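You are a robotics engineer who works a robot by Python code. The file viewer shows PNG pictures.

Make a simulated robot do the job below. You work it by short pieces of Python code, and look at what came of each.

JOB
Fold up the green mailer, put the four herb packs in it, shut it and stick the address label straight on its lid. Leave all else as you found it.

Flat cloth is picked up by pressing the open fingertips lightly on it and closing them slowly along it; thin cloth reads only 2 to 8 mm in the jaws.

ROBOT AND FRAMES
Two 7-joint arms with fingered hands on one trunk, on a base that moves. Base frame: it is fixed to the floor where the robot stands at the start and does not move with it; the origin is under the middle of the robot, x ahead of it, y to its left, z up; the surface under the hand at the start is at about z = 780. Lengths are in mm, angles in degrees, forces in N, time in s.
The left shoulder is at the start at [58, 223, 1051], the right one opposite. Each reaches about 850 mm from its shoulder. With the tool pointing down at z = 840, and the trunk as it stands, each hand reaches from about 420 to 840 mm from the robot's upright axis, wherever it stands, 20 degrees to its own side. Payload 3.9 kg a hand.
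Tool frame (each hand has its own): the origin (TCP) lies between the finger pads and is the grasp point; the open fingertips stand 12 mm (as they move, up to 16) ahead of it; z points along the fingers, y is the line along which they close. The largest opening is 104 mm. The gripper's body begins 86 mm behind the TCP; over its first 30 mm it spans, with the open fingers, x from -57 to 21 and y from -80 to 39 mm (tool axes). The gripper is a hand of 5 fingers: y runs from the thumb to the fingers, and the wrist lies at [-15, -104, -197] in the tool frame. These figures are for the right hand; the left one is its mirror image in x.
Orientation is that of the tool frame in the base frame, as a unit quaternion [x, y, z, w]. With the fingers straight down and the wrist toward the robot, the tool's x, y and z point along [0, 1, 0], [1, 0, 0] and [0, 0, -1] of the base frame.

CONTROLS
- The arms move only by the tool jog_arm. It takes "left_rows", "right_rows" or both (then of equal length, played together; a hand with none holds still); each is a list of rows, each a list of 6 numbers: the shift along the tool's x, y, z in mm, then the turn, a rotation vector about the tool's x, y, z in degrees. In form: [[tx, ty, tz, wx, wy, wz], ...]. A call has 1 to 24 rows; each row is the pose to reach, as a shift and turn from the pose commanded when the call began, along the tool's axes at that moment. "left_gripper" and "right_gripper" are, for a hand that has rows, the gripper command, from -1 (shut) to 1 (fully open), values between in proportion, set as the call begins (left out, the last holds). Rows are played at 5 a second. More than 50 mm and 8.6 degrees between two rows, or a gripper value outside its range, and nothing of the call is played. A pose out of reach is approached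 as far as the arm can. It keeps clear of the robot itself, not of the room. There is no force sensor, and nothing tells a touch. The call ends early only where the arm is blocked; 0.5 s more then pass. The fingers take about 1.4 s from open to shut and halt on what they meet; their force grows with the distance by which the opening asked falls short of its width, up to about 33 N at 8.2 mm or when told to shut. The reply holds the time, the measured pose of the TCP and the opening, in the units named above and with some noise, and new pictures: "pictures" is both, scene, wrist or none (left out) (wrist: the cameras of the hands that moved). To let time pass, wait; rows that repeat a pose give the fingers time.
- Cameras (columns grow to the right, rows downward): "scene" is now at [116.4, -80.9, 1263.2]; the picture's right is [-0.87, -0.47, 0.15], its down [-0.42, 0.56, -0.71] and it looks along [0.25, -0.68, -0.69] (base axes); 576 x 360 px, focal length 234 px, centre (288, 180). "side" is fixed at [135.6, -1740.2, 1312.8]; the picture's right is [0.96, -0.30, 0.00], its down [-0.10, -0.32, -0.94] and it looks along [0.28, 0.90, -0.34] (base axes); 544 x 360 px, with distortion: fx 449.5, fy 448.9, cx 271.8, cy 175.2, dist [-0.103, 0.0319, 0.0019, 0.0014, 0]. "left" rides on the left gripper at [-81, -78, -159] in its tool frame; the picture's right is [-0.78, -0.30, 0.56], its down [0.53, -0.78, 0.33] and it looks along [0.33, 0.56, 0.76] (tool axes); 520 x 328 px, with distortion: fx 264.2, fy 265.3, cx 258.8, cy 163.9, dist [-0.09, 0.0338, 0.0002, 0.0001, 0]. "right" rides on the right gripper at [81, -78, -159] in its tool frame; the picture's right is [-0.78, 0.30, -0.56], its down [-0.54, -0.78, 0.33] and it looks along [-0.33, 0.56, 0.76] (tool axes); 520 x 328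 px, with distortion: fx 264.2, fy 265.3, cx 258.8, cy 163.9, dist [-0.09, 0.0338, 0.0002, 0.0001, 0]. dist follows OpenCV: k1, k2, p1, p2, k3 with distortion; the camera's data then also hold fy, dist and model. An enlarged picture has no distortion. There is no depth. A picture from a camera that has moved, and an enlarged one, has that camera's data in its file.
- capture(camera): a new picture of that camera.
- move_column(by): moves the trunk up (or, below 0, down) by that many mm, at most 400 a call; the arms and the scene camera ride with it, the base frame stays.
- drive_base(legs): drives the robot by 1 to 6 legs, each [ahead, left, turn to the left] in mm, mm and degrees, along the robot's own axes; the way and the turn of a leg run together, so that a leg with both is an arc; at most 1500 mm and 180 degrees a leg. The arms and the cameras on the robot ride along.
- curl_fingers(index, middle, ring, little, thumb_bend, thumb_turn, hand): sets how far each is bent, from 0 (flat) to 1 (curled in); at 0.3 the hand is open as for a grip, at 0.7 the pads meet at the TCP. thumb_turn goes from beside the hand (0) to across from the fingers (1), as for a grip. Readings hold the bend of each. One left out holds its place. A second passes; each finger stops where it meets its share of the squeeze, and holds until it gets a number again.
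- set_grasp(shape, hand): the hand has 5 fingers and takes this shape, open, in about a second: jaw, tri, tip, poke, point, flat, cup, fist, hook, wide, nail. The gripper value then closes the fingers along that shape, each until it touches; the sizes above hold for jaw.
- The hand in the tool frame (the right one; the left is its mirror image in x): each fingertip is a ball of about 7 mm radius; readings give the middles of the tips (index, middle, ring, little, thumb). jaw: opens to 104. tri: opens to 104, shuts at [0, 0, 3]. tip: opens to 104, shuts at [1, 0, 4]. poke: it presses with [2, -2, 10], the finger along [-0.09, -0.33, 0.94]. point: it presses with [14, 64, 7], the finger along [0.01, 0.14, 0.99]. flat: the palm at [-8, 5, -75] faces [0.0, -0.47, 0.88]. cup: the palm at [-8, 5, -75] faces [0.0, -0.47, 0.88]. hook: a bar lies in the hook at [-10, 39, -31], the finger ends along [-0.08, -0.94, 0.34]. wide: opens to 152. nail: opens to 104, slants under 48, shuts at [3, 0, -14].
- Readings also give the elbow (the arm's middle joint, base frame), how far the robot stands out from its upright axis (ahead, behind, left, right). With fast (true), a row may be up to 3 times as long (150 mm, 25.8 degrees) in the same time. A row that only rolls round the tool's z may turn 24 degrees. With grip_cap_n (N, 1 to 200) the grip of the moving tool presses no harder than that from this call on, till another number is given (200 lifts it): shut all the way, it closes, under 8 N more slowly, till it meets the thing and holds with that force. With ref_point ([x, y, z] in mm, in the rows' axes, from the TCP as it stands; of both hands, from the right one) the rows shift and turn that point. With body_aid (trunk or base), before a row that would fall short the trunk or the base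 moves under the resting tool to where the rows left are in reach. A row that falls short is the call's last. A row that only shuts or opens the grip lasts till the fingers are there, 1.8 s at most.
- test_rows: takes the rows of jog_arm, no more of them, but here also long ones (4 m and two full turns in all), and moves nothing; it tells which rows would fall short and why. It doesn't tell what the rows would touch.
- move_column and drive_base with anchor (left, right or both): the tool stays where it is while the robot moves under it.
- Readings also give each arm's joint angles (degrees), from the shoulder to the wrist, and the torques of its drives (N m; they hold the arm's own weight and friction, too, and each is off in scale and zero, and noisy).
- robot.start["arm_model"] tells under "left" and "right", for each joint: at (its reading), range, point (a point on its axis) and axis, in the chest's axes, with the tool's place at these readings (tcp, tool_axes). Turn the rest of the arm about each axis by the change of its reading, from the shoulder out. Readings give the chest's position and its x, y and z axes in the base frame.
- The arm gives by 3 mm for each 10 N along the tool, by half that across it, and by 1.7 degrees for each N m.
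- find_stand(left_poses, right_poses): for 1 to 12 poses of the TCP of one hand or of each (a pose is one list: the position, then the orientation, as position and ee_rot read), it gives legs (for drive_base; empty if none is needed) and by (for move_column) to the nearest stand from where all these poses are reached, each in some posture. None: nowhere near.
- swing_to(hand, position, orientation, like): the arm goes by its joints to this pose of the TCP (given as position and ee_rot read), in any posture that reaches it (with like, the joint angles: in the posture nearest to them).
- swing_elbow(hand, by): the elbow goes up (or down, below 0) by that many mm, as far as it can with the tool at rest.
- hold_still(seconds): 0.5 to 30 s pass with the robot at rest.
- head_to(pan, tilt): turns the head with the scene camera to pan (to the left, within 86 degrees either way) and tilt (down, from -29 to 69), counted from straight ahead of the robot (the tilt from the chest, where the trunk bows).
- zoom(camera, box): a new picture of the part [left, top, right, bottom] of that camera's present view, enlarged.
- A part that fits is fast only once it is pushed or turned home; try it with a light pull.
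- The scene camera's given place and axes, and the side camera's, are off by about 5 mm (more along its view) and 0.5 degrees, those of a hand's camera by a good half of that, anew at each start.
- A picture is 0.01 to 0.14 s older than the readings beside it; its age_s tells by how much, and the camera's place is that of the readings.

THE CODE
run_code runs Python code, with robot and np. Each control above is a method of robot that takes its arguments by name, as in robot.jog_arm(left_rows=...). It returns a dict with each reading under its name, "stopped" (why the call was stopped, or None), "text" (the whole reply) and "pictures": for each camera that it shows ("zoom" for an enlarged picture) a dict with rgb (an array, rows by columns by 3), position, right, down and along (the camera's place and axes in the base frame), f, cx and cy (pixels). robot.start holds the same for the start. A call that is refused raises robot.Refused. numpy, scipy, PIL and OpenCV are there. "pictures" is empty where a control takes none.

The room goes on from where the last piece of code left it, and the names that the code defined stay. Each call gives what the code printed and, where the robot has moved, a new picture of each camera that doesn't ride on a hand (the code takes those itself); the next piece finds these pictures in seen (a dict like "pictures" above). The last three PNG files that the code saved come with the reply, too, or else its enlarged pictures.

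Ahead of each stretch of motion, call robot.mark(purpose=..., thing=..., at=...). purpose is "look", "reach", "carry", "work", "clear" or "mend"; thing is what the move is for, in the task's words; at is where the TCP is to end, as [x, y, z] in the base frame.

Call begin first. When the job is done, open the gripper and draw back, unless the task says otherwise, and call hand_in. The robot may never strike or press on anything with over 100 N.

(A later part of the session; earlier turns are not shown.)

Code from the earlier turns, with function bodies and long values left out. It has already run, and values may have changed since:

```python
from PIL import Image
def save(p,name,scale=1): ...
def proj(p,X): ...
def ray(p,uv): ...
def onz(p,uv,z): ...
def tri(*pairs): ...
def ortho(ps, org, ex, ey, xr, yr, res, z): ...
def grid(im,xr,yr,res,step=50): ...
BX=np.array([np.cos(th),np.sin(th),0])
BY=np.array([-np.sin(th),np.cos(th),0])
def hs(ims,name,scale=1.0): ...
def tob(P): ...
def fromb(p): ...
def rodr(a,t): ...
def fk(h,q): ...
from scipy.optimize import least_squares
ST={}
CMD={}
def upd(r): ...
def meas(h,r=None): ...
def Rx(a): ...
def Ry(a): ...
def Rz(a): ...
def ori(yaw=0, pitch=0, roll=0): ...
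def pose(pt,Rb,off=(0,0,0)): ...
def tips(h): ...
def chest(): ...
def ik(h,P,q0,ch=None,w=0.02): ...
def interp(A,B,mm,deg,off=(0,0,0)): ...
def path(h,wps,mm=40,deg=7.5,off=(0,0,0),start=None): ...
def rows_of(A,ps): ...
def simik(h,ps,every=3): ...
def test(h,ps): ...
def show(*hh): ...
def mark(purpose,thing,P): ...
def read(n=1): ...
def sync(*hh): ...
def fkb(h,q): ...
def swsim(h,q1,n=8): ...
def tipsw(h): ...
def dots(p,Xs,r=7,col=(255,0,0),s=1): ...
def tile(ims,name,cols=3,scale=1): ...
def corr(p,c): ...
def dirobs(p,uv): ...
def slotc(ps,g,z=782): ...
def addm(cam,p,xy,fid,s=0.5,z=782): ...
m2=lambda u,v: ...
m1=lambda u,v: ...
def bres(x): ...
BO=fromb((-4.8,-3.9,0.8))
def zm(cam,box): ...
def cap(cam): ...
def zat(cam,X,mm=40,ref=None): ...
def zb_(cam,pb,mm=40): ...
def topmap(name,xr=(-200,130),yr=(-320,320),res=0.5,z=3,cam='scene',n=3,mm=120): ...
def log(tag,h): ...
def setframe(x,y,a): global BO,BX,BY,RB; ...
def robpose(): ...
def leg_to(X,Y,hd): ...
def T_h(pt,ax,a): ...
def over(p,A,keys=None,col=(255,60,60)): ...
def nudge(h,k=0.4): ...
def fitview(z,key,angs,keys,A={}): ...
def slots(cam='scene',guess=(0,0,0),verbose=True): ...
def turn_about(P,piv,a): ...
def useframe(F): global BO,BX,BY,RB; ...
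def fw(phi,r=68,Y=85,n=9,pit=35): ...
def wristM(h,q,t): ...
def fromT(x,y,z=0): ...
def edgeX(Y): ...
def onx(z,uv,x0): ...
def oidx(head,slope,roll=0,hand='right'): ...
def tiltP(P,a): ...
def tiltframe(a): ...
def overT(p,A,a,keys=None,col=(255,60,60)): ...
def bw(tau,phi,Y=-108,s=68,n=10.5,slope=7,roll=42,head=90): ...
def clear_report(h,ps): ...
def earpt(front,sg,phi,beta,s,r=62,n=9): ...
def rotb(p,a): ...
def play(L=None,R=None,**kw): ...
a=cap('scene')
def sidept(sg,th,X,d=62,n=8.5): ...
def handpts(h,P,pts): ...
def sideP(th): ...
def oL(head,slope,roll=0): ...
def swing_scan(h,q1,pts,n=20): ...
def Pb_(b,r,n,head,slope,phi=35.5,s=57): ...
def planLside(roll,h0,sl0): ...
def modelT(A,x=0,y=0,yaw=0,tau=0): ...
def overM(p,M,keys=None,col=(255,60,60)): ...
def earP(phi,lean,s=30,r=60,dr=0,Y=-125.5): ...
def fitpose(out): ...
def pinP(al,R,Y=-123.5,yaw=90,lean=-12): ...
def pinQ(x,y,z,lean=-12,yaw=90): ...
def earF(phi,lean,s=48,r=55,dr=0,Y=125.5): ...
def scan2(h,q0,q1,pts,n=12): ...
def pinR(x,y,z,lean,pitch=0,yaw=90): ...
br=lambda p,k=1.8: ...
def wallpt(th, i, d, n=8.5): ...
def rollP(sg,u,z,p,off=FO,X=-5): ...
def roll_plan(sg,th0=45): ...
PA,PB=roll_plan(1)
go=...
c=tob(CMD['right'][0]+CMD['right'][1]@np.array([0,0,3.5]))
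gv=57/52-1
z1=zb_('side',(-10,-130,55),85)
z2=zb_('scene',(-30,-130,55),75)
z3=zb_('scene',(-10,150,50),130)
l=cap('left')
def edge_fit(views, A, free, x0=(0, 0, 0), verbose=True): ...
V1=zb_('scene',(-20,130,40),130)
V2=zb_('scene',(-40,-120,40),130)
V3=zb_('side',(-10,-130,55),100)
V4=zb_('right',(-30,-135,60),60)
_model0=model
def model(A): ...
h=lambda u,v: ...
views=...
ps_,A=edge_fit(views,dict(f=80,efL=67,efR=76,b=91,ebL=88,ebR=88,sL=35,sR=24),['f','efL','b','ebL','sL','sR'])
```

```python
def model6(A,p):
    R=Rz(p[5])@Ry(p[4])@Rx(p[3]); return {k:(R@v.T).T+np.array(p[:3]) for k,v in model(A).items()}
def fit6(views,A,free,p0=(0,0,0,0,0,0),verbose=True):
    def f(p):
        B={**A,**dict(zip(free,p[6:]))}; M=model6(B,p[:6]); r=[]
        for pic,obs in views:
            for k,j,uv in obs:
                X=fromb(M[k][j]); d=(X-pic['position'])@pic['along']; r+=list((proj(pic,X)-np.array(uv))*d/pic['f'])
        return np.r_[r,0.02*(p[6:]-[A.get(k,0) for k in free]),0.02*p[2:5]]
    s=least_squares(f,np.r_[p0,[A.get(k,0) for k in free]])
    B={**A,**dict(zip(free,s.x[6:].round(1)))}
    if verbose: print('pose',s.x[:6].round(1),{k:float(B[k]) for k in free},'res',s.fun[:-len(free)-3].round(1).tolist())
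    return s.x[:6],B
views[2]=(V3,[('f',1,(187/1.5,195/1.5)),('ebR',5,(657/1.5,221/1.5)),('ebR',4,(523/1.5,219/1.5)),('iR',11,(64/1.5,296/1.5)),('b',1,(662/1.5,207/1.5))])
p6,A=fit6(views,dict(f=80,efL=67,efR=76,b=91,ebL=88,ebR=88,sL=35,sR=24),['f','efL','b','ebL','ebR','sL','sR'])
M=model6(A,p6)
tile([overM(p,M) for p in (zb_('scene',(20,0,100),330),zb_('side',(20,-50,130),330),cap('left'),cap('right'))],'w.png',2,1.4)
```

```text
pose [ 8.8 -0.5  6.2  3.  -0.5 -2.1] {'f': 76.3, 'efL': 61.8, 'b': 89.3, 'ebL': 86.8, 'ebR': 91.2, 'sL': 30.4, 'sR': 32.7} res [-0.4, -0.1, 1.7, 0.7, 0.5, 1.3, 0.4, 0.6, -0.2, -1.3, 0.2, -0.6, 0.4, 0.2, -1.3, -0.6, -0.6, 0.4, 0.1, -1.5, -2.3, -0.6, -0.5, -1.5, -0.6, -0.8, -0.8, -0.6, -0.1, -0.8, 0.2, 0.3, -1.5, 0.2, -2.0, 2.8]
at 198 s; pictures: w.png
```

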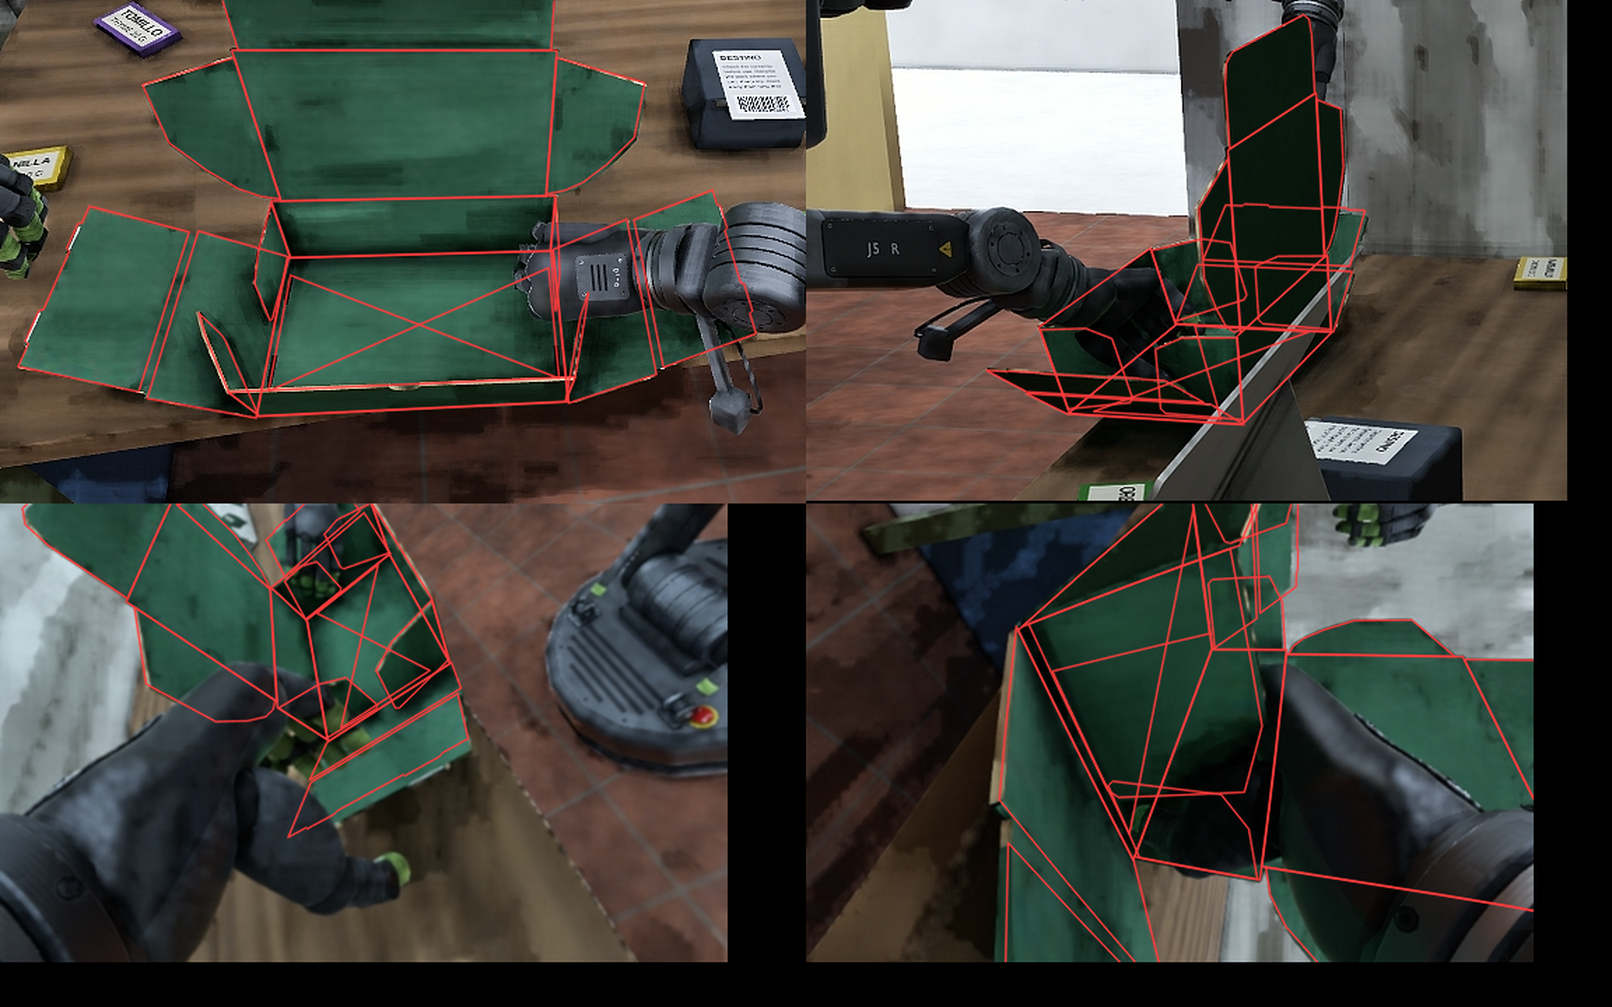

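```python
c=tob(CMD['right'][0]+CMD['right'][1]@np.array([0,0,3.5])); print(c.round(1))
ps=[pinR(c[0],c[1]+1,c[2]+2.5,-35,6),pinR(c[0],c[1]+3,c[2]+4.5,-28,4),pinR(c[0],c[1]+6,c[2]+5,-21,2),pinR(c[0],c[1]+9,c[2]+4.5,-15,0,92),pinR(c[0],c[1]+10,c[2]+3,-12,0,93)]
mark('mend','right back ear of the mailer',ps[-1])
play(R=ps,rg=-1,grip_cap_n=12)
play(R=[pinR(c[0],c[1]+10,c[2]-2.5,-12,0,93)],rg=-1,grip_cap_n=200); show()
V1=zb_('scene',(-10,130,40),130); V2=zb_('scene',(-30,-120,40),130); V3=zb_('side',(-10,-130,55),100)
A=dict(f=75,efL=62,efR=72,b=91,ebL=87,ebR=98,sL=30,sR=30)
M=model6(A,[8,0,0,0,0,-2])
tile([overM(br(V1,1.3),M),overM(br(V2,1.3),M),overM(br(V3),M)],'w.png',2,1.4)
sl=slots(guess=(8,0,-2))
```

```text
[  30.4 -122.4   21.5]
left tcp [ -4.1 298.4 154.2] meas-cmd [0.9 2.2 0.2] rot [-0.3  0.   0. ] gap 56.1 q [ 83.  69. -79.  78. 126. -84. -81.] elbow [-292.  452.  343.]
   tips [[-10.1, 263.4, 152.5], [7.4, 263.8, 152.5], [21.9, 262.4, 156.7], [38.5, 261.5, 169.6], [-3.5, 334.0, 148.5]] bend [0.49, 0.48, 0.48, 0.48, 0.49, 1.0]
right tcp [  30.5 -111.6   28.2] meas-cmd [0.8 0.9 5.8] rot [ 0.1 -0.3  0.1] gap 0.0 q [ 76.  32. -90.  88.  95. -46. -51.] elbow [-175. -453.  276.]
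   tips [[25.0, -108.5, 22.5], [38.4, -109.7, 25.9], [56.5, -111.7, 34.2], [68.4, -108.4, 48.6], [30.2, -121.5, 26.6]] bend [0.7, 0.72, 0.73, 0.72, 0.68, 1.0]
{'LB': [58.4, 123.4], 'LF': [-28.4, 127.4]}
pose [9.5 3.6] -2.62
at 200 s; pictures: scene, side, w.png
```

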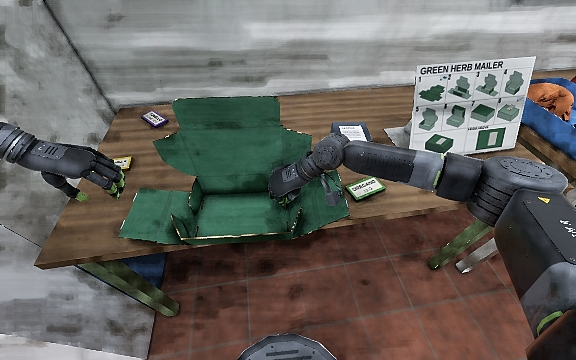

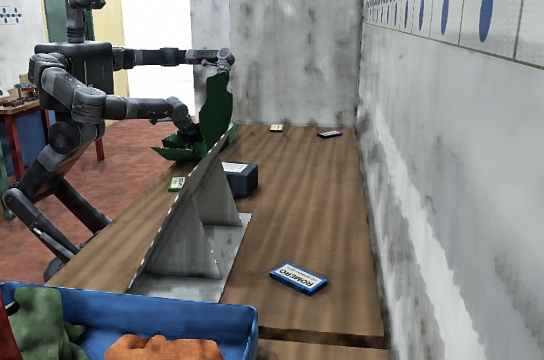

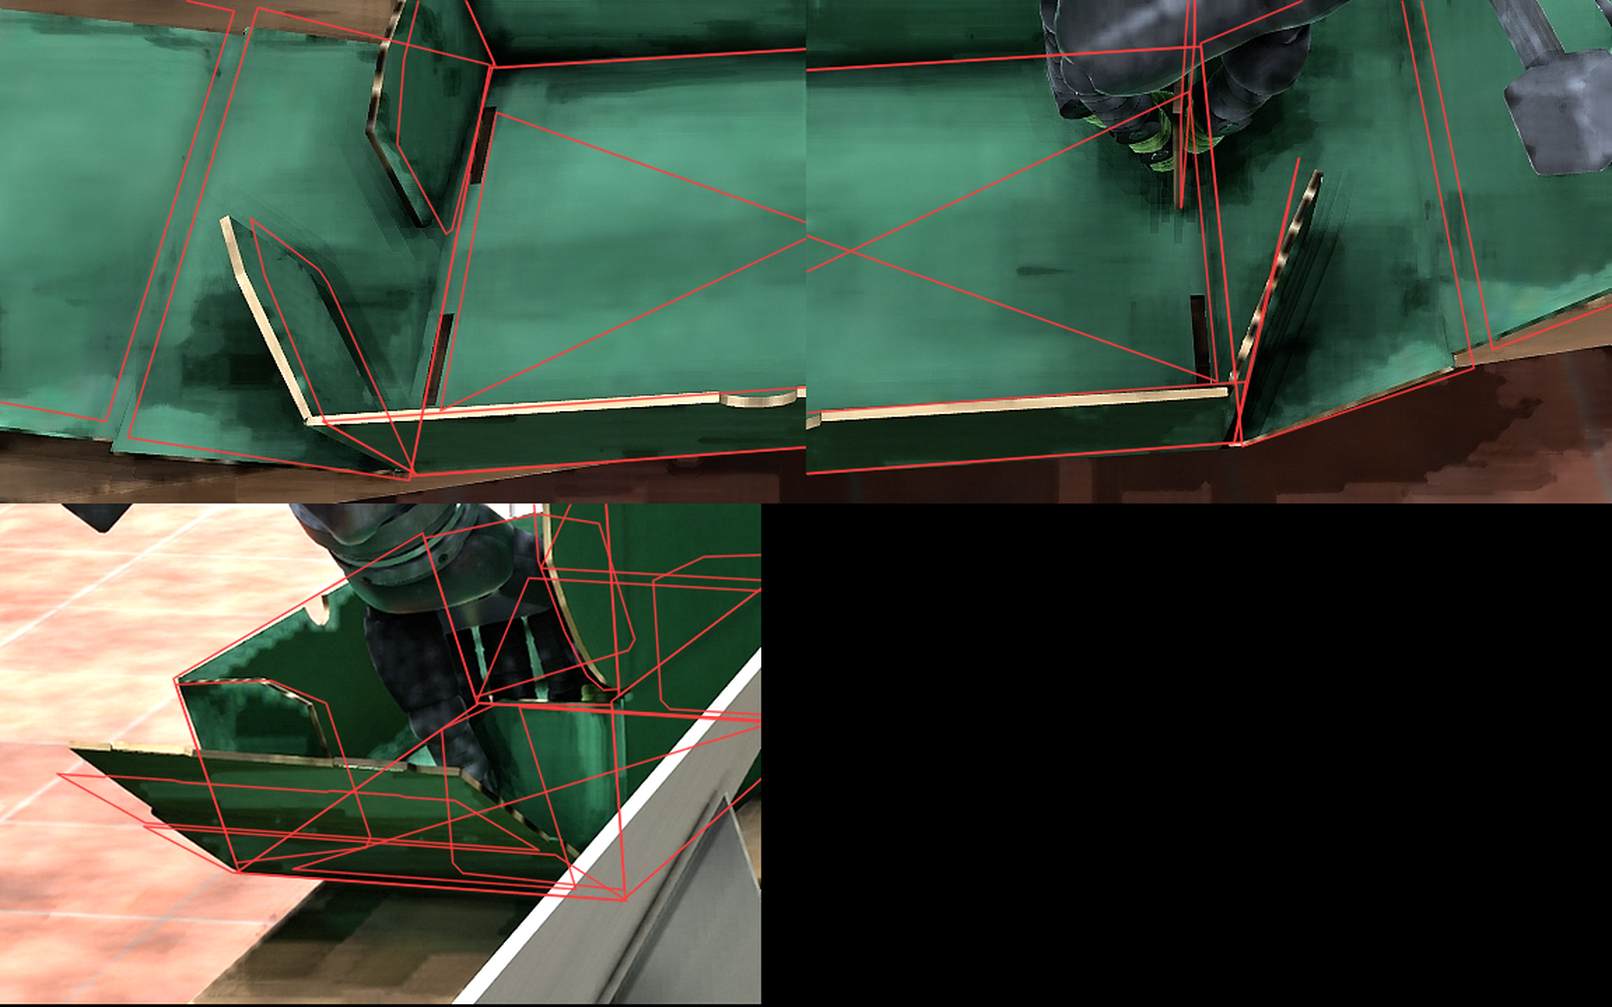

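```python
setframe(9.3,3.3,-2.4)
A=dict(f=73,efL=61,efR=68,b=90,ebL=81,ebR=98,sR=36)
z=zb_('scene',(0,210,40),150); l=cap('left')
tile([fitview(z,'sL',[20,25,30],['sL','iL'],A),fitview(l,'sL',[20,25,30],['sL','iL'],A)],'w.png',2,1.4)
IT=np.array([-6,35,4.3])
def frameYZ(yaw,pitch,roll):
    # y axis by yaw and pitch; roll>0 tips z toward the right of the heading
    O=ori(yaw,pitch); return rodr(O[:,1],np.radians(-roll))@O
def idxP(u,z,X,yaw,p,roll=0): return pose((X,128-u,z),frameYZ(yaw,p,roll),IT)
print(frameYZ(0,43,33).round(2))
th0=25
PA=[idxP(*wallpt(th,i,d,n),X,yw,p,rl) for th,i,d,n,X,yw,p,rl in [(th0,0,72,19,-30,-66,20,0),(th0+5,1,66,14,-31,-66,26,0),(th0+13,4,63,11,-32,-66,30,0),(48,8,61,9.5,-33,-66,35,0),(58,13,59,9,-34,-66,40,0),(68,19,57,8.5,-35,-65,43,2),(78,26,55,8.5,-36,-62,45,6),(86,34,53,8.5,-37,-55,46,12),(90,44,51,8.5,-38,-45,46,18),(90,52,49,8.5,-38,-30,45,24),(90,57,48,8.5,-38,-15,44,29),(90,60,47,8.5,-38,-2,43,33)]]
go=path('left',[idxP(-166,120,-22,-78,4),idxP(-172,66,-28,-68,10)],mm=40,off=IT)
TW=(0,-86,-14)
for P in go+PA: print(handpts('left',P,[IT*[-1,1,1],(-42,41,-11),TW,(0,-50,-57),(81,-78,-159),(-15,-104,-197)]).astype(int).tolist())
simik('left',go+PA,2); test('left',go+PA)
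print('partition',tob(fromT(-357,515)).round(),tob(fromT(200,515)).round())
```

```text
[[ 0.37  0.73  0.57]
 [ 0.84  0.   -0.54]
 [-0.4   0.68 -0.61]]
[[-27, 275, 136], [22, 276, 152], [-36, 397, 146], [-32, 364, 191], [-117, 389, 291], [-25, 429, 327]]
[[-22, 294, 120], [26, 299, 136], [-41, 415, 130], [-35, 382, 175], [-121, 400, 275], [-33, 448, 311]]
[[-25, 297, 93], [22, 307, 109], [-55, 416, 96], [-46, 387, 143], [-136, 401, 241], [-53, 458, 276]]
[[-28, 300, 66], [18, 315, 82], [-68, 416, 63], [-58, 390, 112], [-150, 401, 207], [-73, 467, 240]]
[[-30, 281, 52], [14, 301, 69], [-73, 394, 28], [-66, 376, 81], [-164, 399, 167], [-92, 472, 194]]
[[-31, 268, 68], [12, 289, 84], [-73, 378, 31], [-68, 365, 86], [-170, 396, 165], [-99, 472, 188]]
[[-32, 252, 90], [11, 274, 106], [-73, 358, 46], [-69, 349, 101], [-174, 385, 175], [-103, 462, 195]]
[[-33, 229, 113], [9, 252, 129], [-72, 331, 58], [-70, 327, 114], [-177, 368, 182], [-107, 447, 198]]
[[-34, 202, 130], [8, 226, 145], [-71, 300, 66], [-71, 300, 122], [-180, 346, 182], [-111, 426, 195]]
[[-35, 172, 140], [7, 196, 154], [-72, 266, 71], [-71, 269, 127], [-180, 320, 185], [-110, 399, 192]]
[[-36, 140, 144], [6, 166, 155], [-75, 230, 71], [-73, 236, 126], [-181, 290, 184], [-111, 370, 185]]
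[[-37, 113, 140], [4, 141, 148], [-84, 197, 64], [-80, 207, 119], [-187, 258, 180], [-121, 341, 174]]
[[-38, 96, 132], [1, 129, 136], [-97, 171, 56], [-91, 184, 110], [-199, 228, 175], [-142, 317, 161]]
[[-38, 92, 126], [-6, 131, 126], [-114, 151, 51], [-108, 167, 104], [-218, 193, 173], [-180, 290, 152]]
[[-38, 89, 122], [-14, 134, 119], [-127, 128, 48], [-122, 148, 100], [-233, 155, 173], [-216, 257, 145]]
[[-38, 88, 120], [-23, 136, 114], [-134, 106, 46], [-132, 130, 97], [-241, 121, 173], [-242, 223, 140]]
0 [ 81.  70. -79.  78. 126. -80. -81.] 0.0 elbow [-327.  442.  337.] wrist [-25. 430. 327.]
2 [ 75.  74. -81.  77. 131. -70. -83.] 0.0 elbow [-351.  450.  329.] wrist [-53. 459. 276.]
4 [ 61.  76. -80.  77. 151. -58. -98.] 0.0 elbow [-370.  453.  312.] wrist [-92. 473. 194.]
6 [  58.   78.  -77.   82.  162.  -58. -103.] 0.0 elbow [-381.  456.  314.] wrist [-103.  463.  195.]
8 [  34.   77.  -49.   90.  164.  -55. -102.] 0.0 elbow [-397.  455.  289.] wrist [-111.  426.  195.]
10 [ 29.  72. -44.  97. 164. -47. -98.] 0.0 elbow [-392.  448.  266.] wrist [-111.  370.  185.]
12 [ 17.  69. -36. 107. 164. -32. -94.] 0.0 elbow [-408.  440.  237.] wrist [-142.  317.  160.]
14 [ -8.  60. -17. 122. 163.  -3. -94.] 0.0 elbow [-469.  418.  190.] wrist [-216.  257.  145.]
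15 [-13.  51. -14. 128. 160.   9. -96.] 0.0 elbow [-495.  390.  155.] wrist [-243.  223.  140.]
left every row is in reach
left fingertips at the last pose, as now bent (base frame): [[384.0, 116.0, 901.0], [397.0, 124.0, 894.0], [409.0, 135.0, 891.0], [420.0, 153.0, 894.0], [344.0, 147.0, 851.0]]
partition [-247.  516.    0.] [309. 560.   0.]
at 200 s; pictures: scene, side, w.png
```

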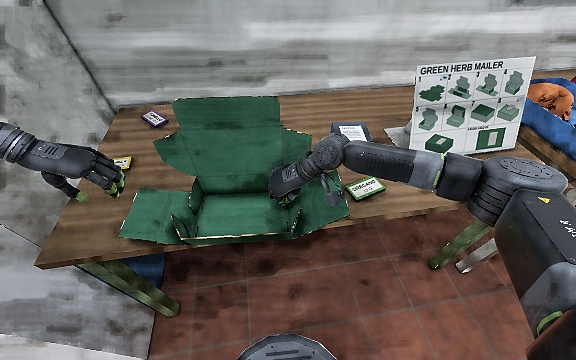

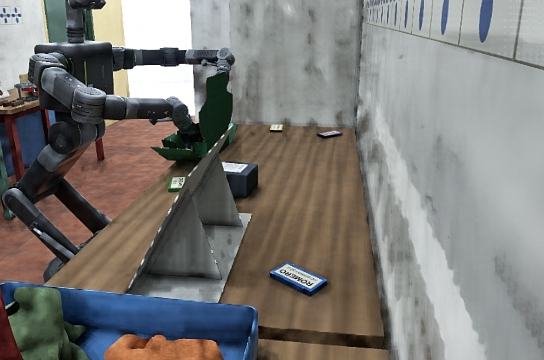

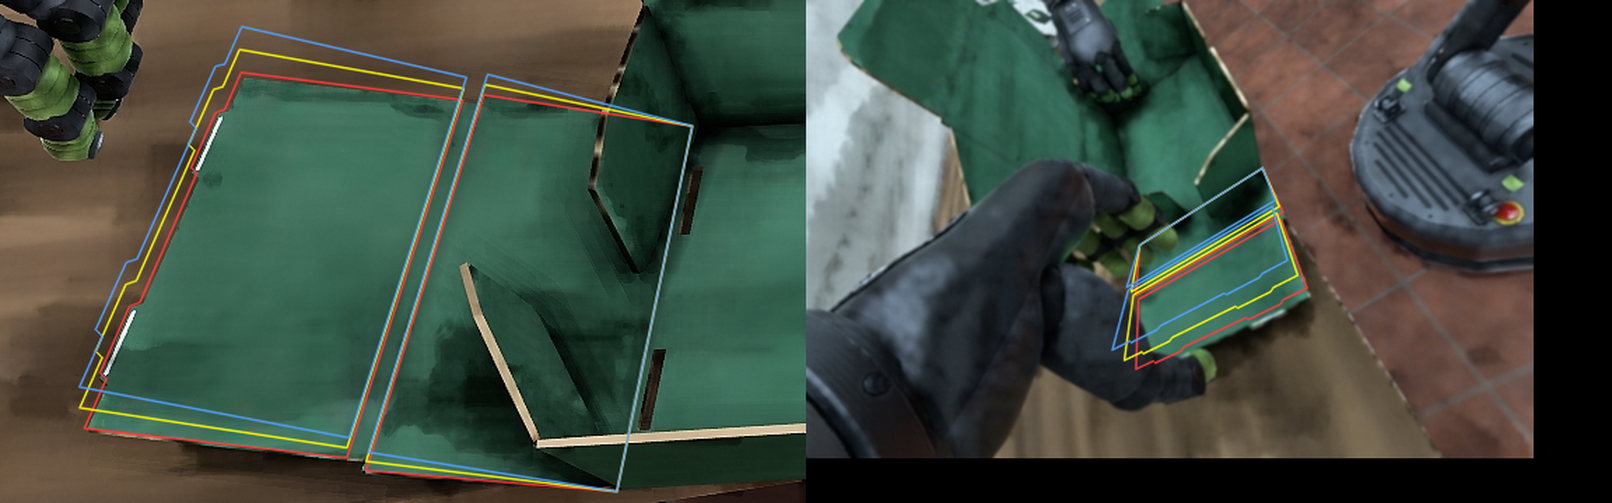

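```python
IT=np.array([-6,59,3.])
def idxP(u,z,X,yaw,p,roll=0): return pose((X,128-u,z),frameYZ(yaw,p,roll),IT)
go=path('left',[idxP(-160,122,-8,-62,2),idxP(-174,84,-14,-48,3),idxP(-176,46,-18,-42,7)],mm=40,off=IT)
PA=[idxP(-156,38,-20,-42,14),idxP(-138,44,-21,-45,20),idxP(-124,62,-22,-50,26)]+[idxP(*wallpt(th,i,d,n),X,yw,p,rl) for th,i,d,n,X,yw,p,rl in [(37,4,63,13,-24,-56,29,0),(47,8,61,10,-26,-61,32,0),(58,13,59,9,-28,-64,36,0),(68,19,57,8.5,-30,-64,39,2),(78,26,56,8.5,-31,-61,41,6),(86,34,55,8.5,-32,-54,43,12),(90,44,54,8.5,-33,-44,44,18),(90,52,53,8.5,-33,-30,44,24),(90,57,52,8.5,-33,-15,43,29),(90,60,52,8.5,-33,-2,43,33)]]
TW=(0,-60,2)
for P in go+PA: print(handpts('left',P,[IT*[-1,1,1],(-43,57,-19),TW,(0,-47,-54),(81,-78,-159),(-15,-104,-197)]).astype(int).tolist())
test('left',go+PA)
```

```text
[[-25, 247, 147], [23, 257, 169], [-37, 365, 141], [-35, 356, 197], [-121, 380, 300], [-30, 423, 336]]
[[-19, 260, 139], [27, 276, 160], [-44, 377, 133], [-42, 367, 190], [-129, 381, 293], [-44, 433, 330]]
[[-14, 274, 130], [31, 295, 152], [-52, 387, 126], [-48, 377, 183], [-136, 380, 286], [-57, 442, 323]]
[[-8, 288, 122], [34, 313, 144], [-59, 396, 119], [-53, 386, 175], [-141, 379, 279], [-69, 448, 316]]
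[[-11, 295, 103], [27, 326, 125], [-74, 396, 99], [-68, 387, 155], [-155, 370, 259], [-92, 448, 296]]
[[-14, 302, 84], [20, 337, 106], [-89, 394, 79], [-82, 387, 135], [-167, 360, 239], [-114, 445, 275]]
[[-18, 304, 46], [11, 344, 68], [-102, 388, 32], [-97, 384, 90], [-184, 352, 190], [-142, 444, 225]]
[[-20, 284, 38], [7, 325, 59], [-102, 366, 10], [-103, 367, 68], [-198, 343, 162], [-159, 438, 193]]
[[-21, 266, 44], [7, 307, 64], [-96, 350, 4], [-101, 354, 61], [-204, 343, 149], [-163, 438, 176]]
[[-22, 252, 62], [8, 292, 81], [-86, 338, 11], [-95, 348, 67], [-204, 353, 148], [-156, 445, 170]]
[[-24, 255, 86], [10, 292, 105], [-77, 345, 30], [-86, 358, 85], [-197, 377, 162], [-141, 465, 182]]
[[-26, 231, 111], [10, 267, 128], [-70, 323, 49], [-79, 339, 103], [-190, 372, 176], [-126, 455, 194]]
[[-28, 202, 130], [10, 236, 146], [-65, 292, 61], [-75, 312, 114], [-186, 354, 180], [-118, 435, 196]]
[[-30, 172, 140], [8, 206, 155], [-65, 258, 66], [-75, 281, 118], [-184, 330, 182], [-115, 410, 193]]
[[-31, 140, 145], [8, 175, 156], [-69, 221, 67], [-77, 247, 117], [-185, 299, 182], [-117, 380, 186]]
[[-32, 112, 142], [5, 150, 148], [-78, 186, 60], [-85, 215, 109], [-193, 266, 175], [-128, 350, 170]]
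[[-33, 94, 134], [0, 136, 137], [-90, 157, 51], [-98, 189, 98], [-207, 233, 167], [-152, 323, 153]]
[[-33, 88, 129], [-7, 136, 127], [-103, 136, 45], [-115, 169, 91], [-227, 197, 162], [-189, 295, 141]]
[[-33, 86, 125], [-18, 137, 120], [-114, 113, 42], [-130, 146, 87], [-244, 156, 161], [-227, 257, 134]]
[[-33, 84, 122], [-27, 137, 115], [-118, 92, 39], [-140, 124, 83], [-253, 117, 158], [-254, 218, 126]]
left every row is in reach
left fingertips at the last pose, as now bent (base frame): [[371.0, 118.0, 886.0], [384.0, 126.0, 879.0], [396.0, 137.0, 876.0], [407.0, 155.0, 879.0], [332.0, 149.0, 836.0]]
at 200 s; pictures: scene, side
```

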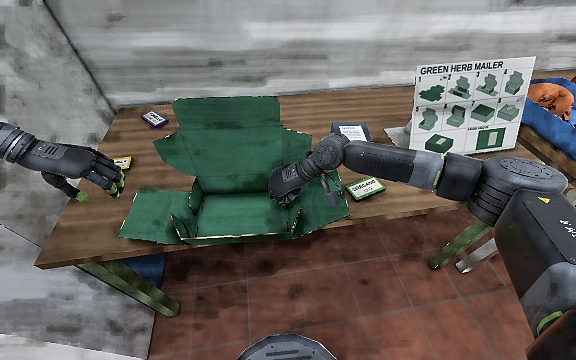

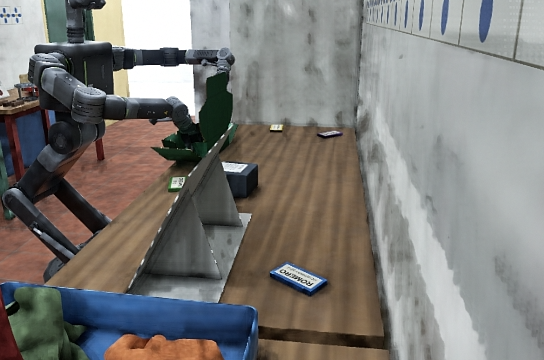

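```python
PA=[idxP(-156,38,-18,-42,12),idxP(-138,46,-19,-43,17),idxP(-123,64,-21,-45,22)]+[idxP(*wallpt(th,i,d,n),X,yw,p,rl) for th,i,d,n,X,yw,p,rl in [(38,4,58,13,-24,-49,26,0),(48,8,58,10,-26,-55,30,0),(58,13,58,9,-28,-61,35,0),(68,19,57,8.5,-30,-63,39,2),(78,26,56,8.5,-31,-61,41,6),(86,34,55,8.5,-32,-54,43,12),(90,44,54,8.5,-33,-44,44,18),(90,52,53,8.5,-33,-30,44,24),(90,57,52,8.5,-33,-15,43,29),(90,60,52,8.5,-33,-2,43,33)]]
for P in PA[:6]: print(handpts('left',P,[IT*[-1,1,1],TW,(-15,-104,-197)]).astype(int).tolist())
mark('reach','left side wall of the mailer',PA[0])
play(L=go+PA[:1],lg=1,grip_cap_n=200)
mark('work','left side wall of the mailer',PA[-1])
play(L=PA[1:4]); show()
A=dict(f=70,efL=66,efR=68,b=90,ebL=86,ebR=98,sR=36,sL=38,iL=4)
z=zb_('scene',(0,170,50),180); l=cap('left')
tile([over(z,A),over(l,A)],'w.png',2,1.4)
```

```text
[[-18, 284, 38], [-101, 366, 14], [-153, 434, 200]]
[[-19, 266, 46], [-98, 348, 12], [-161, 428, 190]]
[[-21, 251, 64], [-95, 334, 20], [-166, 426, 188]]
[[-24, 249, 85], [-90, 334, 34], [-162, 440, 194]]
[[-26, 228, 110], [-80, 316, 51], [-147, 437, 202]]
[[-28, 202, 129], [-70, 290, 61], [-130, 429, 199]]
left tcp [-56.  294.9  61. ] meas-cmd [-0.8  0.6 -1.2] rot [-0.1 -0.   0. ] gap 98.2 q [ 18.  86. -42.  96. 163. -36. -99.] elbow [-429.  463.  333.]
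   tips [[-25.7, 249.5, 84.2], [-11.4, 260.9, 83.7], [0.3, 273.3, 86.0], [2.6, 291.2, 99.7], [-91.2, 334.6, 33.9]] bend [0.3, 0.3, 0.3, 0.34, 0.33, 0.97]
right tcp [  24.4 -115.3   26.2] meas-cmd [-0.7 -0.5  3.8] rot [ 0.1 -0.3  0.2] gap 0.0 q [ 76.  32. -90.  88.  95. -45. -51.] elbow [-169. -465.  275.]
   tips [[18.8, -112.4, 20.5], [35.3, -113.8, 24.5], [50.5, -115.5, 33.7], [62.2, -110.4, 46.6], [25.4, -124.7, 23.4]] bend [0.7, 0.71, 0.73, 0.72, 0.68, 1.0]
at 203 s; pictures: scene, side, w.png
```

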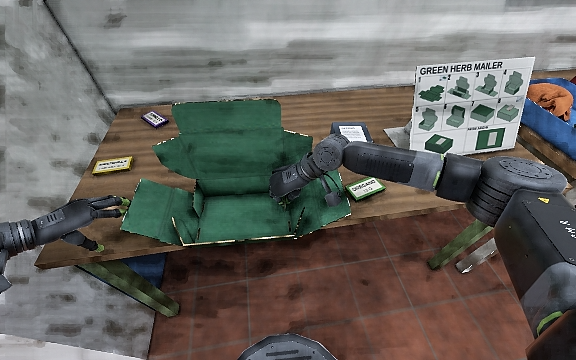

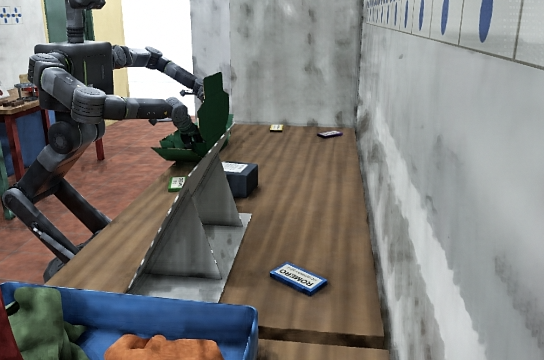

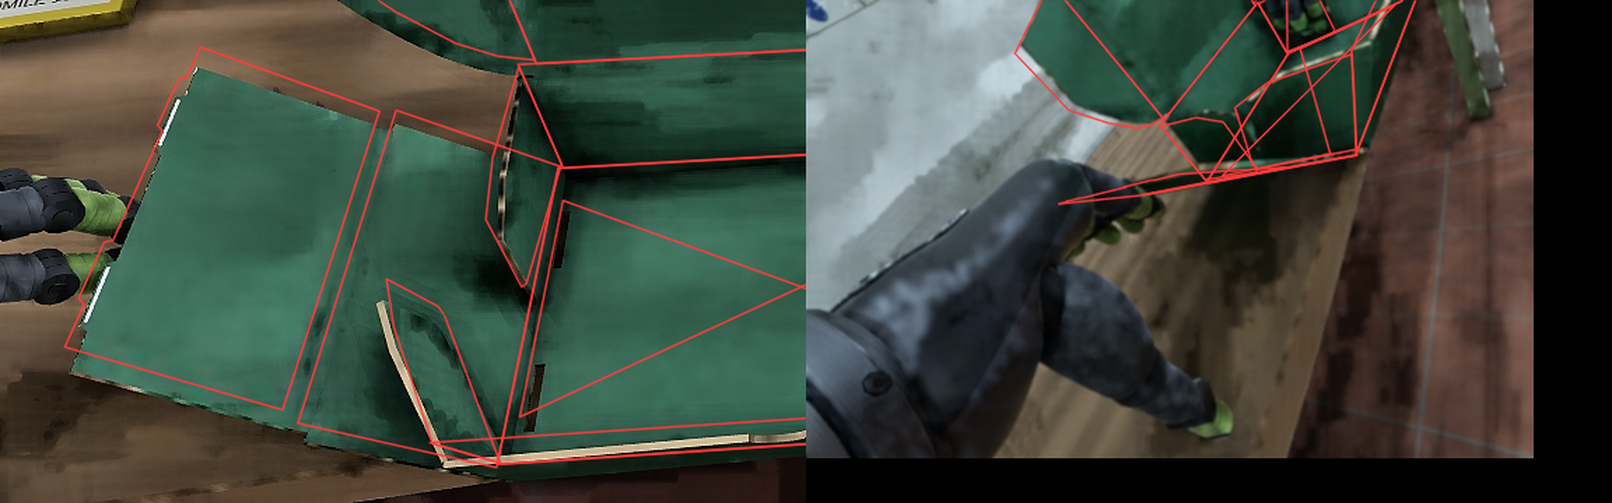

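```python
rr=test('left',PA[4:])
play(L=PA[4:9]); show()
A=dict(f=62,efL=84,efR=66,b=90,ebL=89,ebR=98,sR=36,sL=86,iL=34)
z=zb_('scene',(0,120,70),150); l=cap('left'); s_=zb_('side',(-20,0,80),200)
tile([over(z,A),over(l,A),over(br(s_,1.4),A),over(zb_('scene',(0,-100,40),150),A)],'w.png',2,1.4)
```

```text
left every row is in reach
left fingertips at the last pose, as now bent (base frame): [[385.0, 109.0, 903.0], [399.0, 117.0, 896.0], [412.0, 128.0, 891.0], [416.0, 151.0, 893.0], [317.0, 160.0, 821.0]]
left tcp [-53.4 152.3 102.8] meas-cmd [-0.6  0.7  0.3] rot [-0.1  0.1 -0.2] gap 97.9 q [ 11.  65. -22. 102. 148. -44. -82.] elbow [-417.  430.  220.]
   tips [[-32.8, 114.4, 140.0], [-17.2, 119.8, 138.8], [-3.2, 129.7, 137.8], [2.7, 150.3, 145.1], [-79.1, 186.7, 61.5]] bend [0.31, 0.3, 0.3, 0.34, 0.33, 0.97]
right tcp [  24.7 -115.4   26.5] meas-cmd [-0.5 -0.5  4.1] rot [ 0.3 -0.1  0.2] gap 0.0 q [ 77.  32. -90.  88.  95. -46. -50.] elbow [-168. -464.  276.]
   tips [[19.1, -112.5, 20.9], [35.5, -113.9, 24.8], [50.8, -115.6, 33.9], [62.5, -110.5, 46.8], [25.6, -124.8, 23.7]] bend [0.7, 0.71, 0.73, 0.72, 0.68, 1.0]
at 205 s; pictures: scene, side, w.png
```

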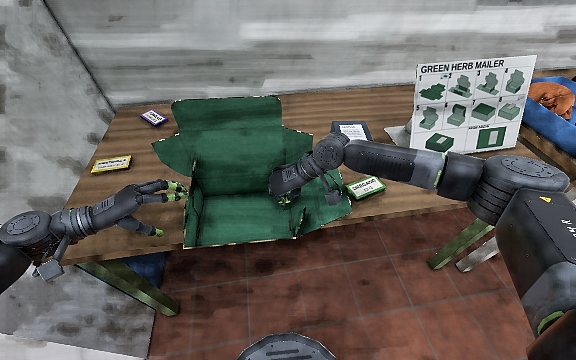

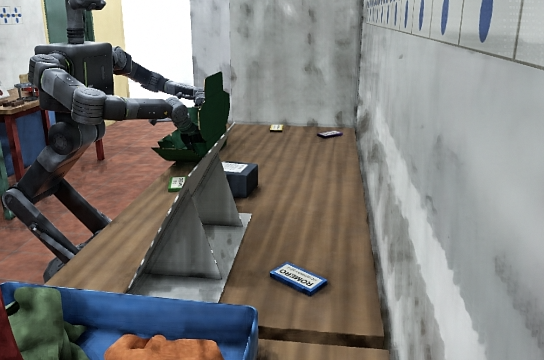

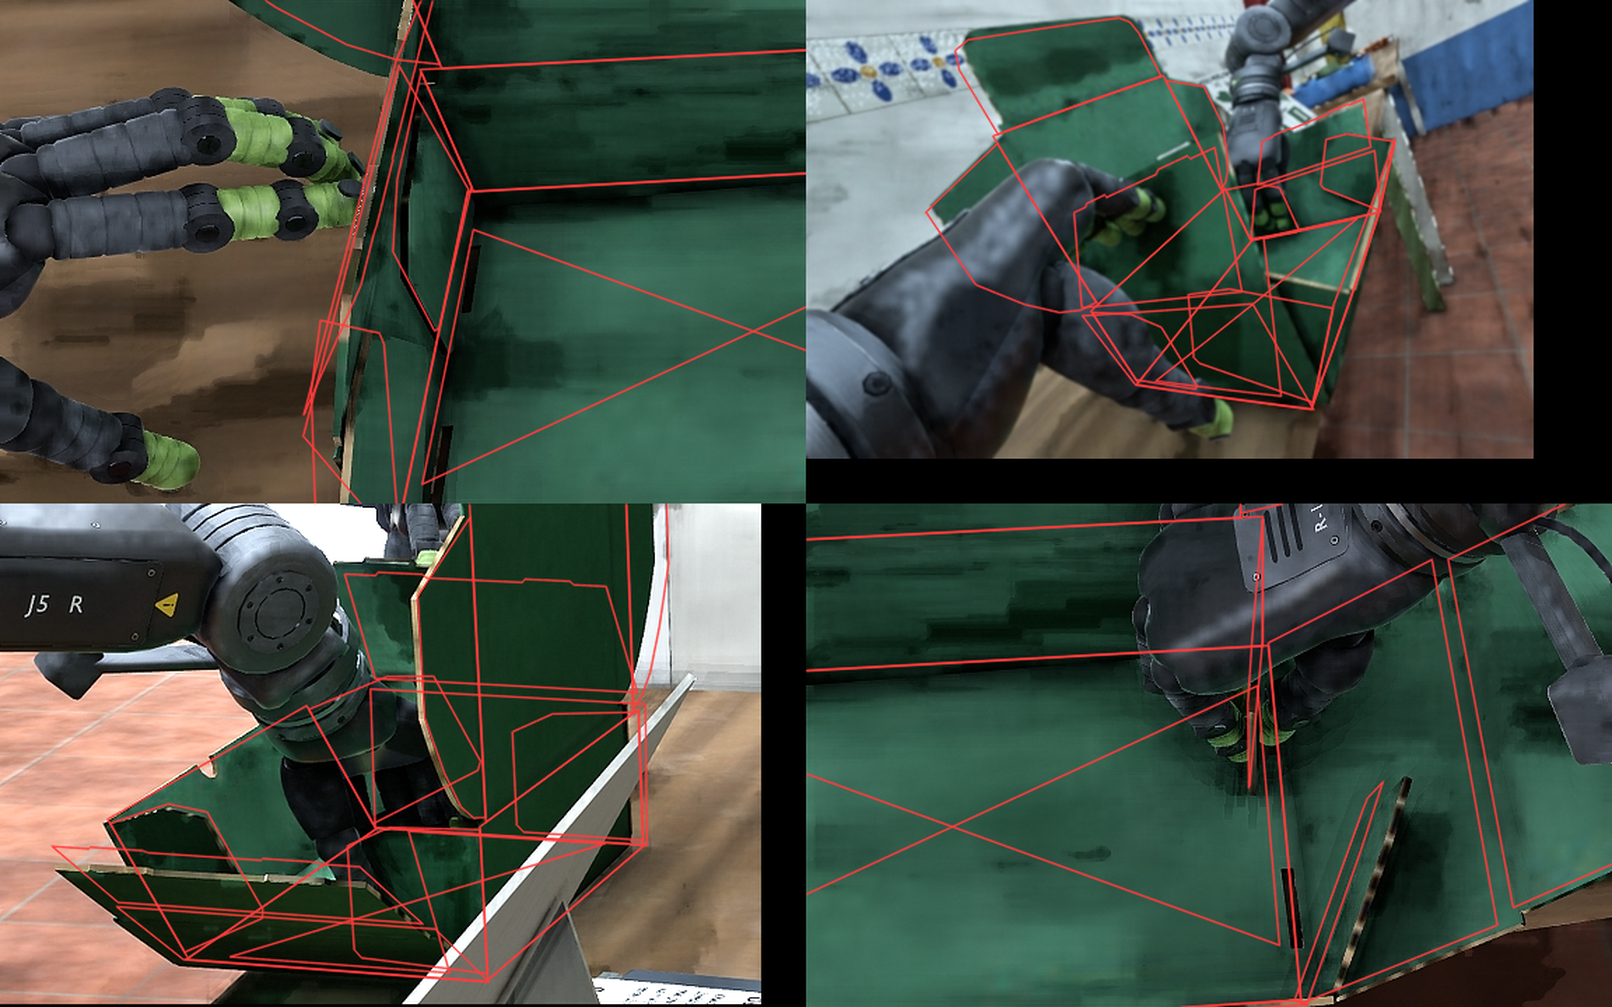

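```python
sl=slots(guess=(-3,-2.5,1.5))
if sl is None or abs(sl[2]-1.5)>1.5: sl=(-3,-2.5,1.5)
setframe(*sl)
print(tips('left').round())
PA2=[idxP(*wallpt(th,i,d,n),X,yw,p,rl) for th,i,d,n,X,yw,p,rl in [(90,37,55,8.5,-27,-47,44,16),(90,47,54,8.5,-28,-36,44,22),(90,54,53,8.5,-30,-24,44,26),(90,59,52,8.5,-32,-12,43,30),(90,62,52,8.5,-33,-2,43,33)]]
rr=test('left',PA2)
play(L=PA2); show()
A=dict(f=62,efL=100,efR=62,b=90,ebL=89,ebR=98,sR=32,sL=90,iL=58)
z=zb_('scene',(-50,100,70),130); l=cap('left'); s_=zb_('side',(-60,50,80),150)
tile([over(z,A,['f','efL','sL','iL']),over(l,A,['f','efL','sL','iL']),over(br(s_,1.4),A,['f','efL','sL','iL']),over(cap('right'),A,['f','efL','sL','iL'])],'w.png',2,1.4)
```

```text
{'LB': [34.6, 119.2], 'LF': [-51.9, 116.6], 'RF': [-44.4, -128.0]}
pose [-4.9 -4.2] 1.79
[[-24. 119. 140.]
 [ -8. 124. 139.]
 [  6. 134. 138.]
 [ 12. 154. 145.]
 [-68. 193.  62.]]
left every row is in reach
left fingertips at the last pose, as now bent (base frame): [[376.0, 107.0, 902.0], [389.0, 116.0, 894.0], [401.0, 127.0, 889.0], [405.0, 150.0, 892.0], [305.0, 156.0, 819.0]]
left tcp [-76.9  94.2  84.2] meas-cmd [-1.6  3.6  4.1] rot [ 0.1 -0.  -0.3] gap 99.3 q [-17.  52. -17. 130. 134.  13. -72.] elbow [-489.  409.  161.]
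   tips [[-35.1, 86.0, 124.3], [-27.0, 99.5, 117.8], [-22.0, 115.1, 112.5], [-29.9, 137.2, 115.3], [-122.2, 98.1, 40.5]] bend [0.32, 0.3, 0.3, 0.33, 0.17, 0.99]
right tcp [  28.2 -113.8   27.3] meas-cmd [ 1.6 -2.3  4.9] rot [ 0.1 -0.2 -0.3] gap 0.0 q [ 77.  32. -90.  88.  95. -46. -51.] elbow [-178. -455.  276.]
   tips [[22.7, -110.7, 21.7], [36.3, -113.4, 24.8], [54.1, -117.0, 34.9], [66.1, -110.4, 47.6], [28.7, -123.3, 24.5]] bend [0.7, 0.72, 0.73, 0.72, 0.68, 1.0]
at 207 s; pictures: scene, side, w.png
```

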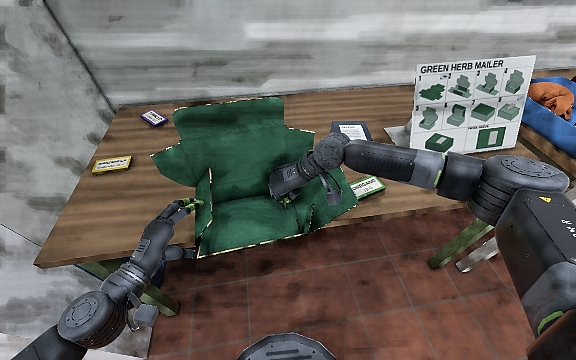

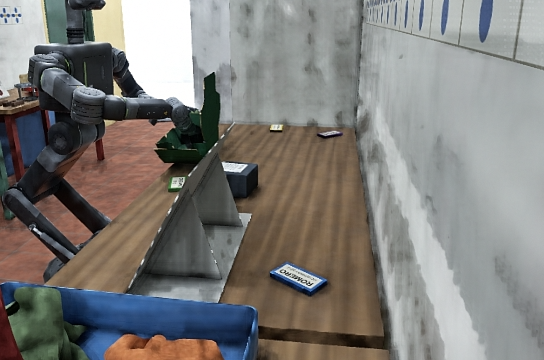

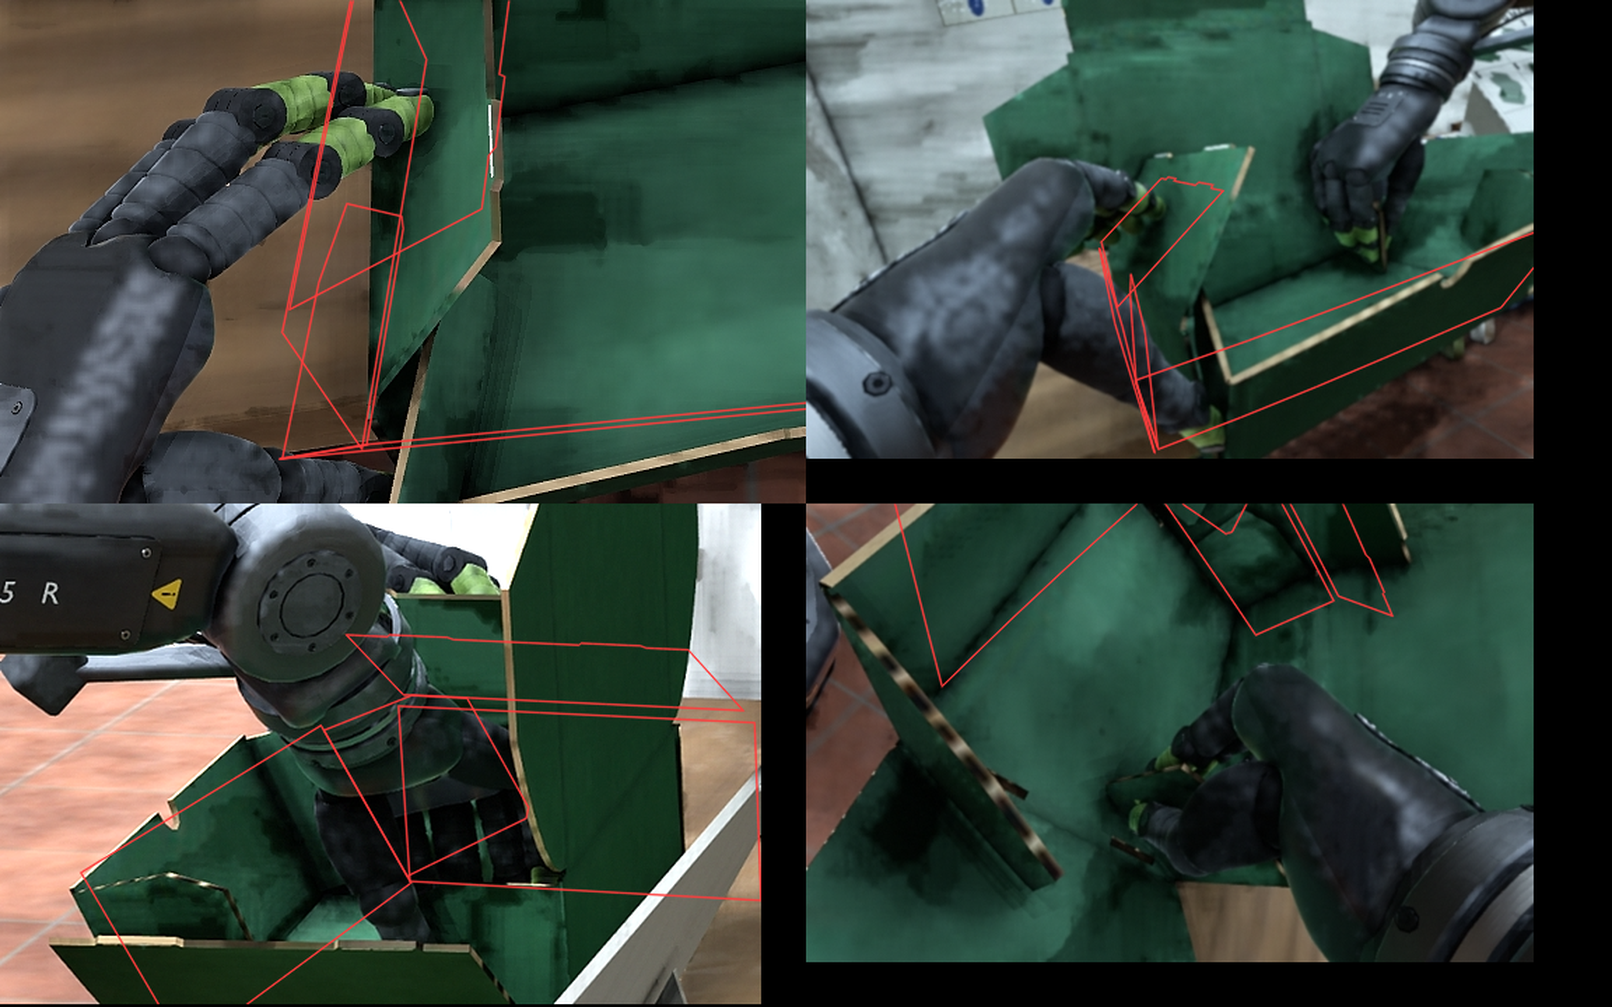

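```python
import inspect
print(BO, BX, BY)
show()
```

```text
<lambda> (p, k=1.8)
[366.34691348  18.96271486 780.8       ] [ 0.88035813 -0.47430956  0.        ] [0.47430956 0.88035813 0.        ]
left tcp [-76.9  94.2  84.2] meas-cmd [-1.6  3.6  4.1] rot [ 0.1 -0.  -0.3] gap 99.3 q [-17.  52. -17. 130. 134.  13. -72.] elbow [-489.  409.  161.]
   tips [[-35.1, 86.0, 124.3], [-27.0, 99.5, 117.8], [-22.0, 115.1, 112.5], [-29.9, 137.2, 115.3], [-122.2, 98.1, 40.5]] bend [0.32, 0.3, 0.3, 0.33, 0.17, 0.99]
right tcp [  28.2 -113.8   27.3] meas-cmd [ 1.6 -2.3  4.9] rot [ 0.1 -0.2 -0.3] gap 0.0 q [ 77.  32. -90.  88.  95. -46. -51.] elbow [-178. -455.  276.]
   tips [[22.7, -110.7, 21.7], [36.3, -113.4, 24.8], [54.1, -117.0, 34.9], [66.1, -110.4, 47.6], [28.7, -123.3, 24.5]] bend [0.7, 0.72, 0.73, 0.72, 0.68, 1.0]
at 207 s; pictures: none, as the robot has not moved
```

```python
from PIL import Image
ps=cap('scene'); pl=cap('left'); pr=cap('right'); pd=cap('side')
Image.fromarray(br(ps,1.3) if isinstance(br(ps,1.3),np.ndarray) else np.array(br(ps,1.3))).resize((1152,720)).save('a.png')
a=np.hstack([pl['rgb'],pr['rgb']])
Image.fromarray(a).resize((1560,492)).save('b.png')
z=zb_('side',(0,0,40),300)
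Image.fromarray(z['rgb']).save('c.png')
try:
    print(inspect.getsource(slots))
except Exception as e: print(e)
```

```text
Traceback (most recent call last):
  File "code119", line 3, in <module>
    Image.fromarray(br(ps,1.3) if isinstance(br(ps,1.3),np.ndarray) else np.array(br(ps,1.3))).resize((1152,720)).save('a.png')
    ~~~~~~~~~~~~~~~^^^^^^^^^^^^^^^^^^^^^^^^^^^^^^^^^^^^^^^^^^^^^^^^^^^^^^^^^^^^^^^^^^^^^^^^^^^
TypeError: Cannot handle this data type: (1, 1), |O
at 207 s; pictures: none, as the robot has not moved
```

```python
print(type(br(ps,1.3)), type(zb_('side',(0,0,40),300)))
Image.fromarray(br(ps,1.3)['rgb']).resize((1152,720)).save('a.png')
a=np.hstack([pl['rgb'],pr['rgb']])
Image.fromarray(a).resize((1560,492)).save('b.png')
z=zb_('scene',(0,0,40),260)
Image.fromarray(z['rgb']).save('c.png')
print(z['rgb'].shape)
```

```text
<class 'dict'> <class 'dict'>
(360, 576, 3)
at 207 s; pictures: a.png, b.png, c.png
```

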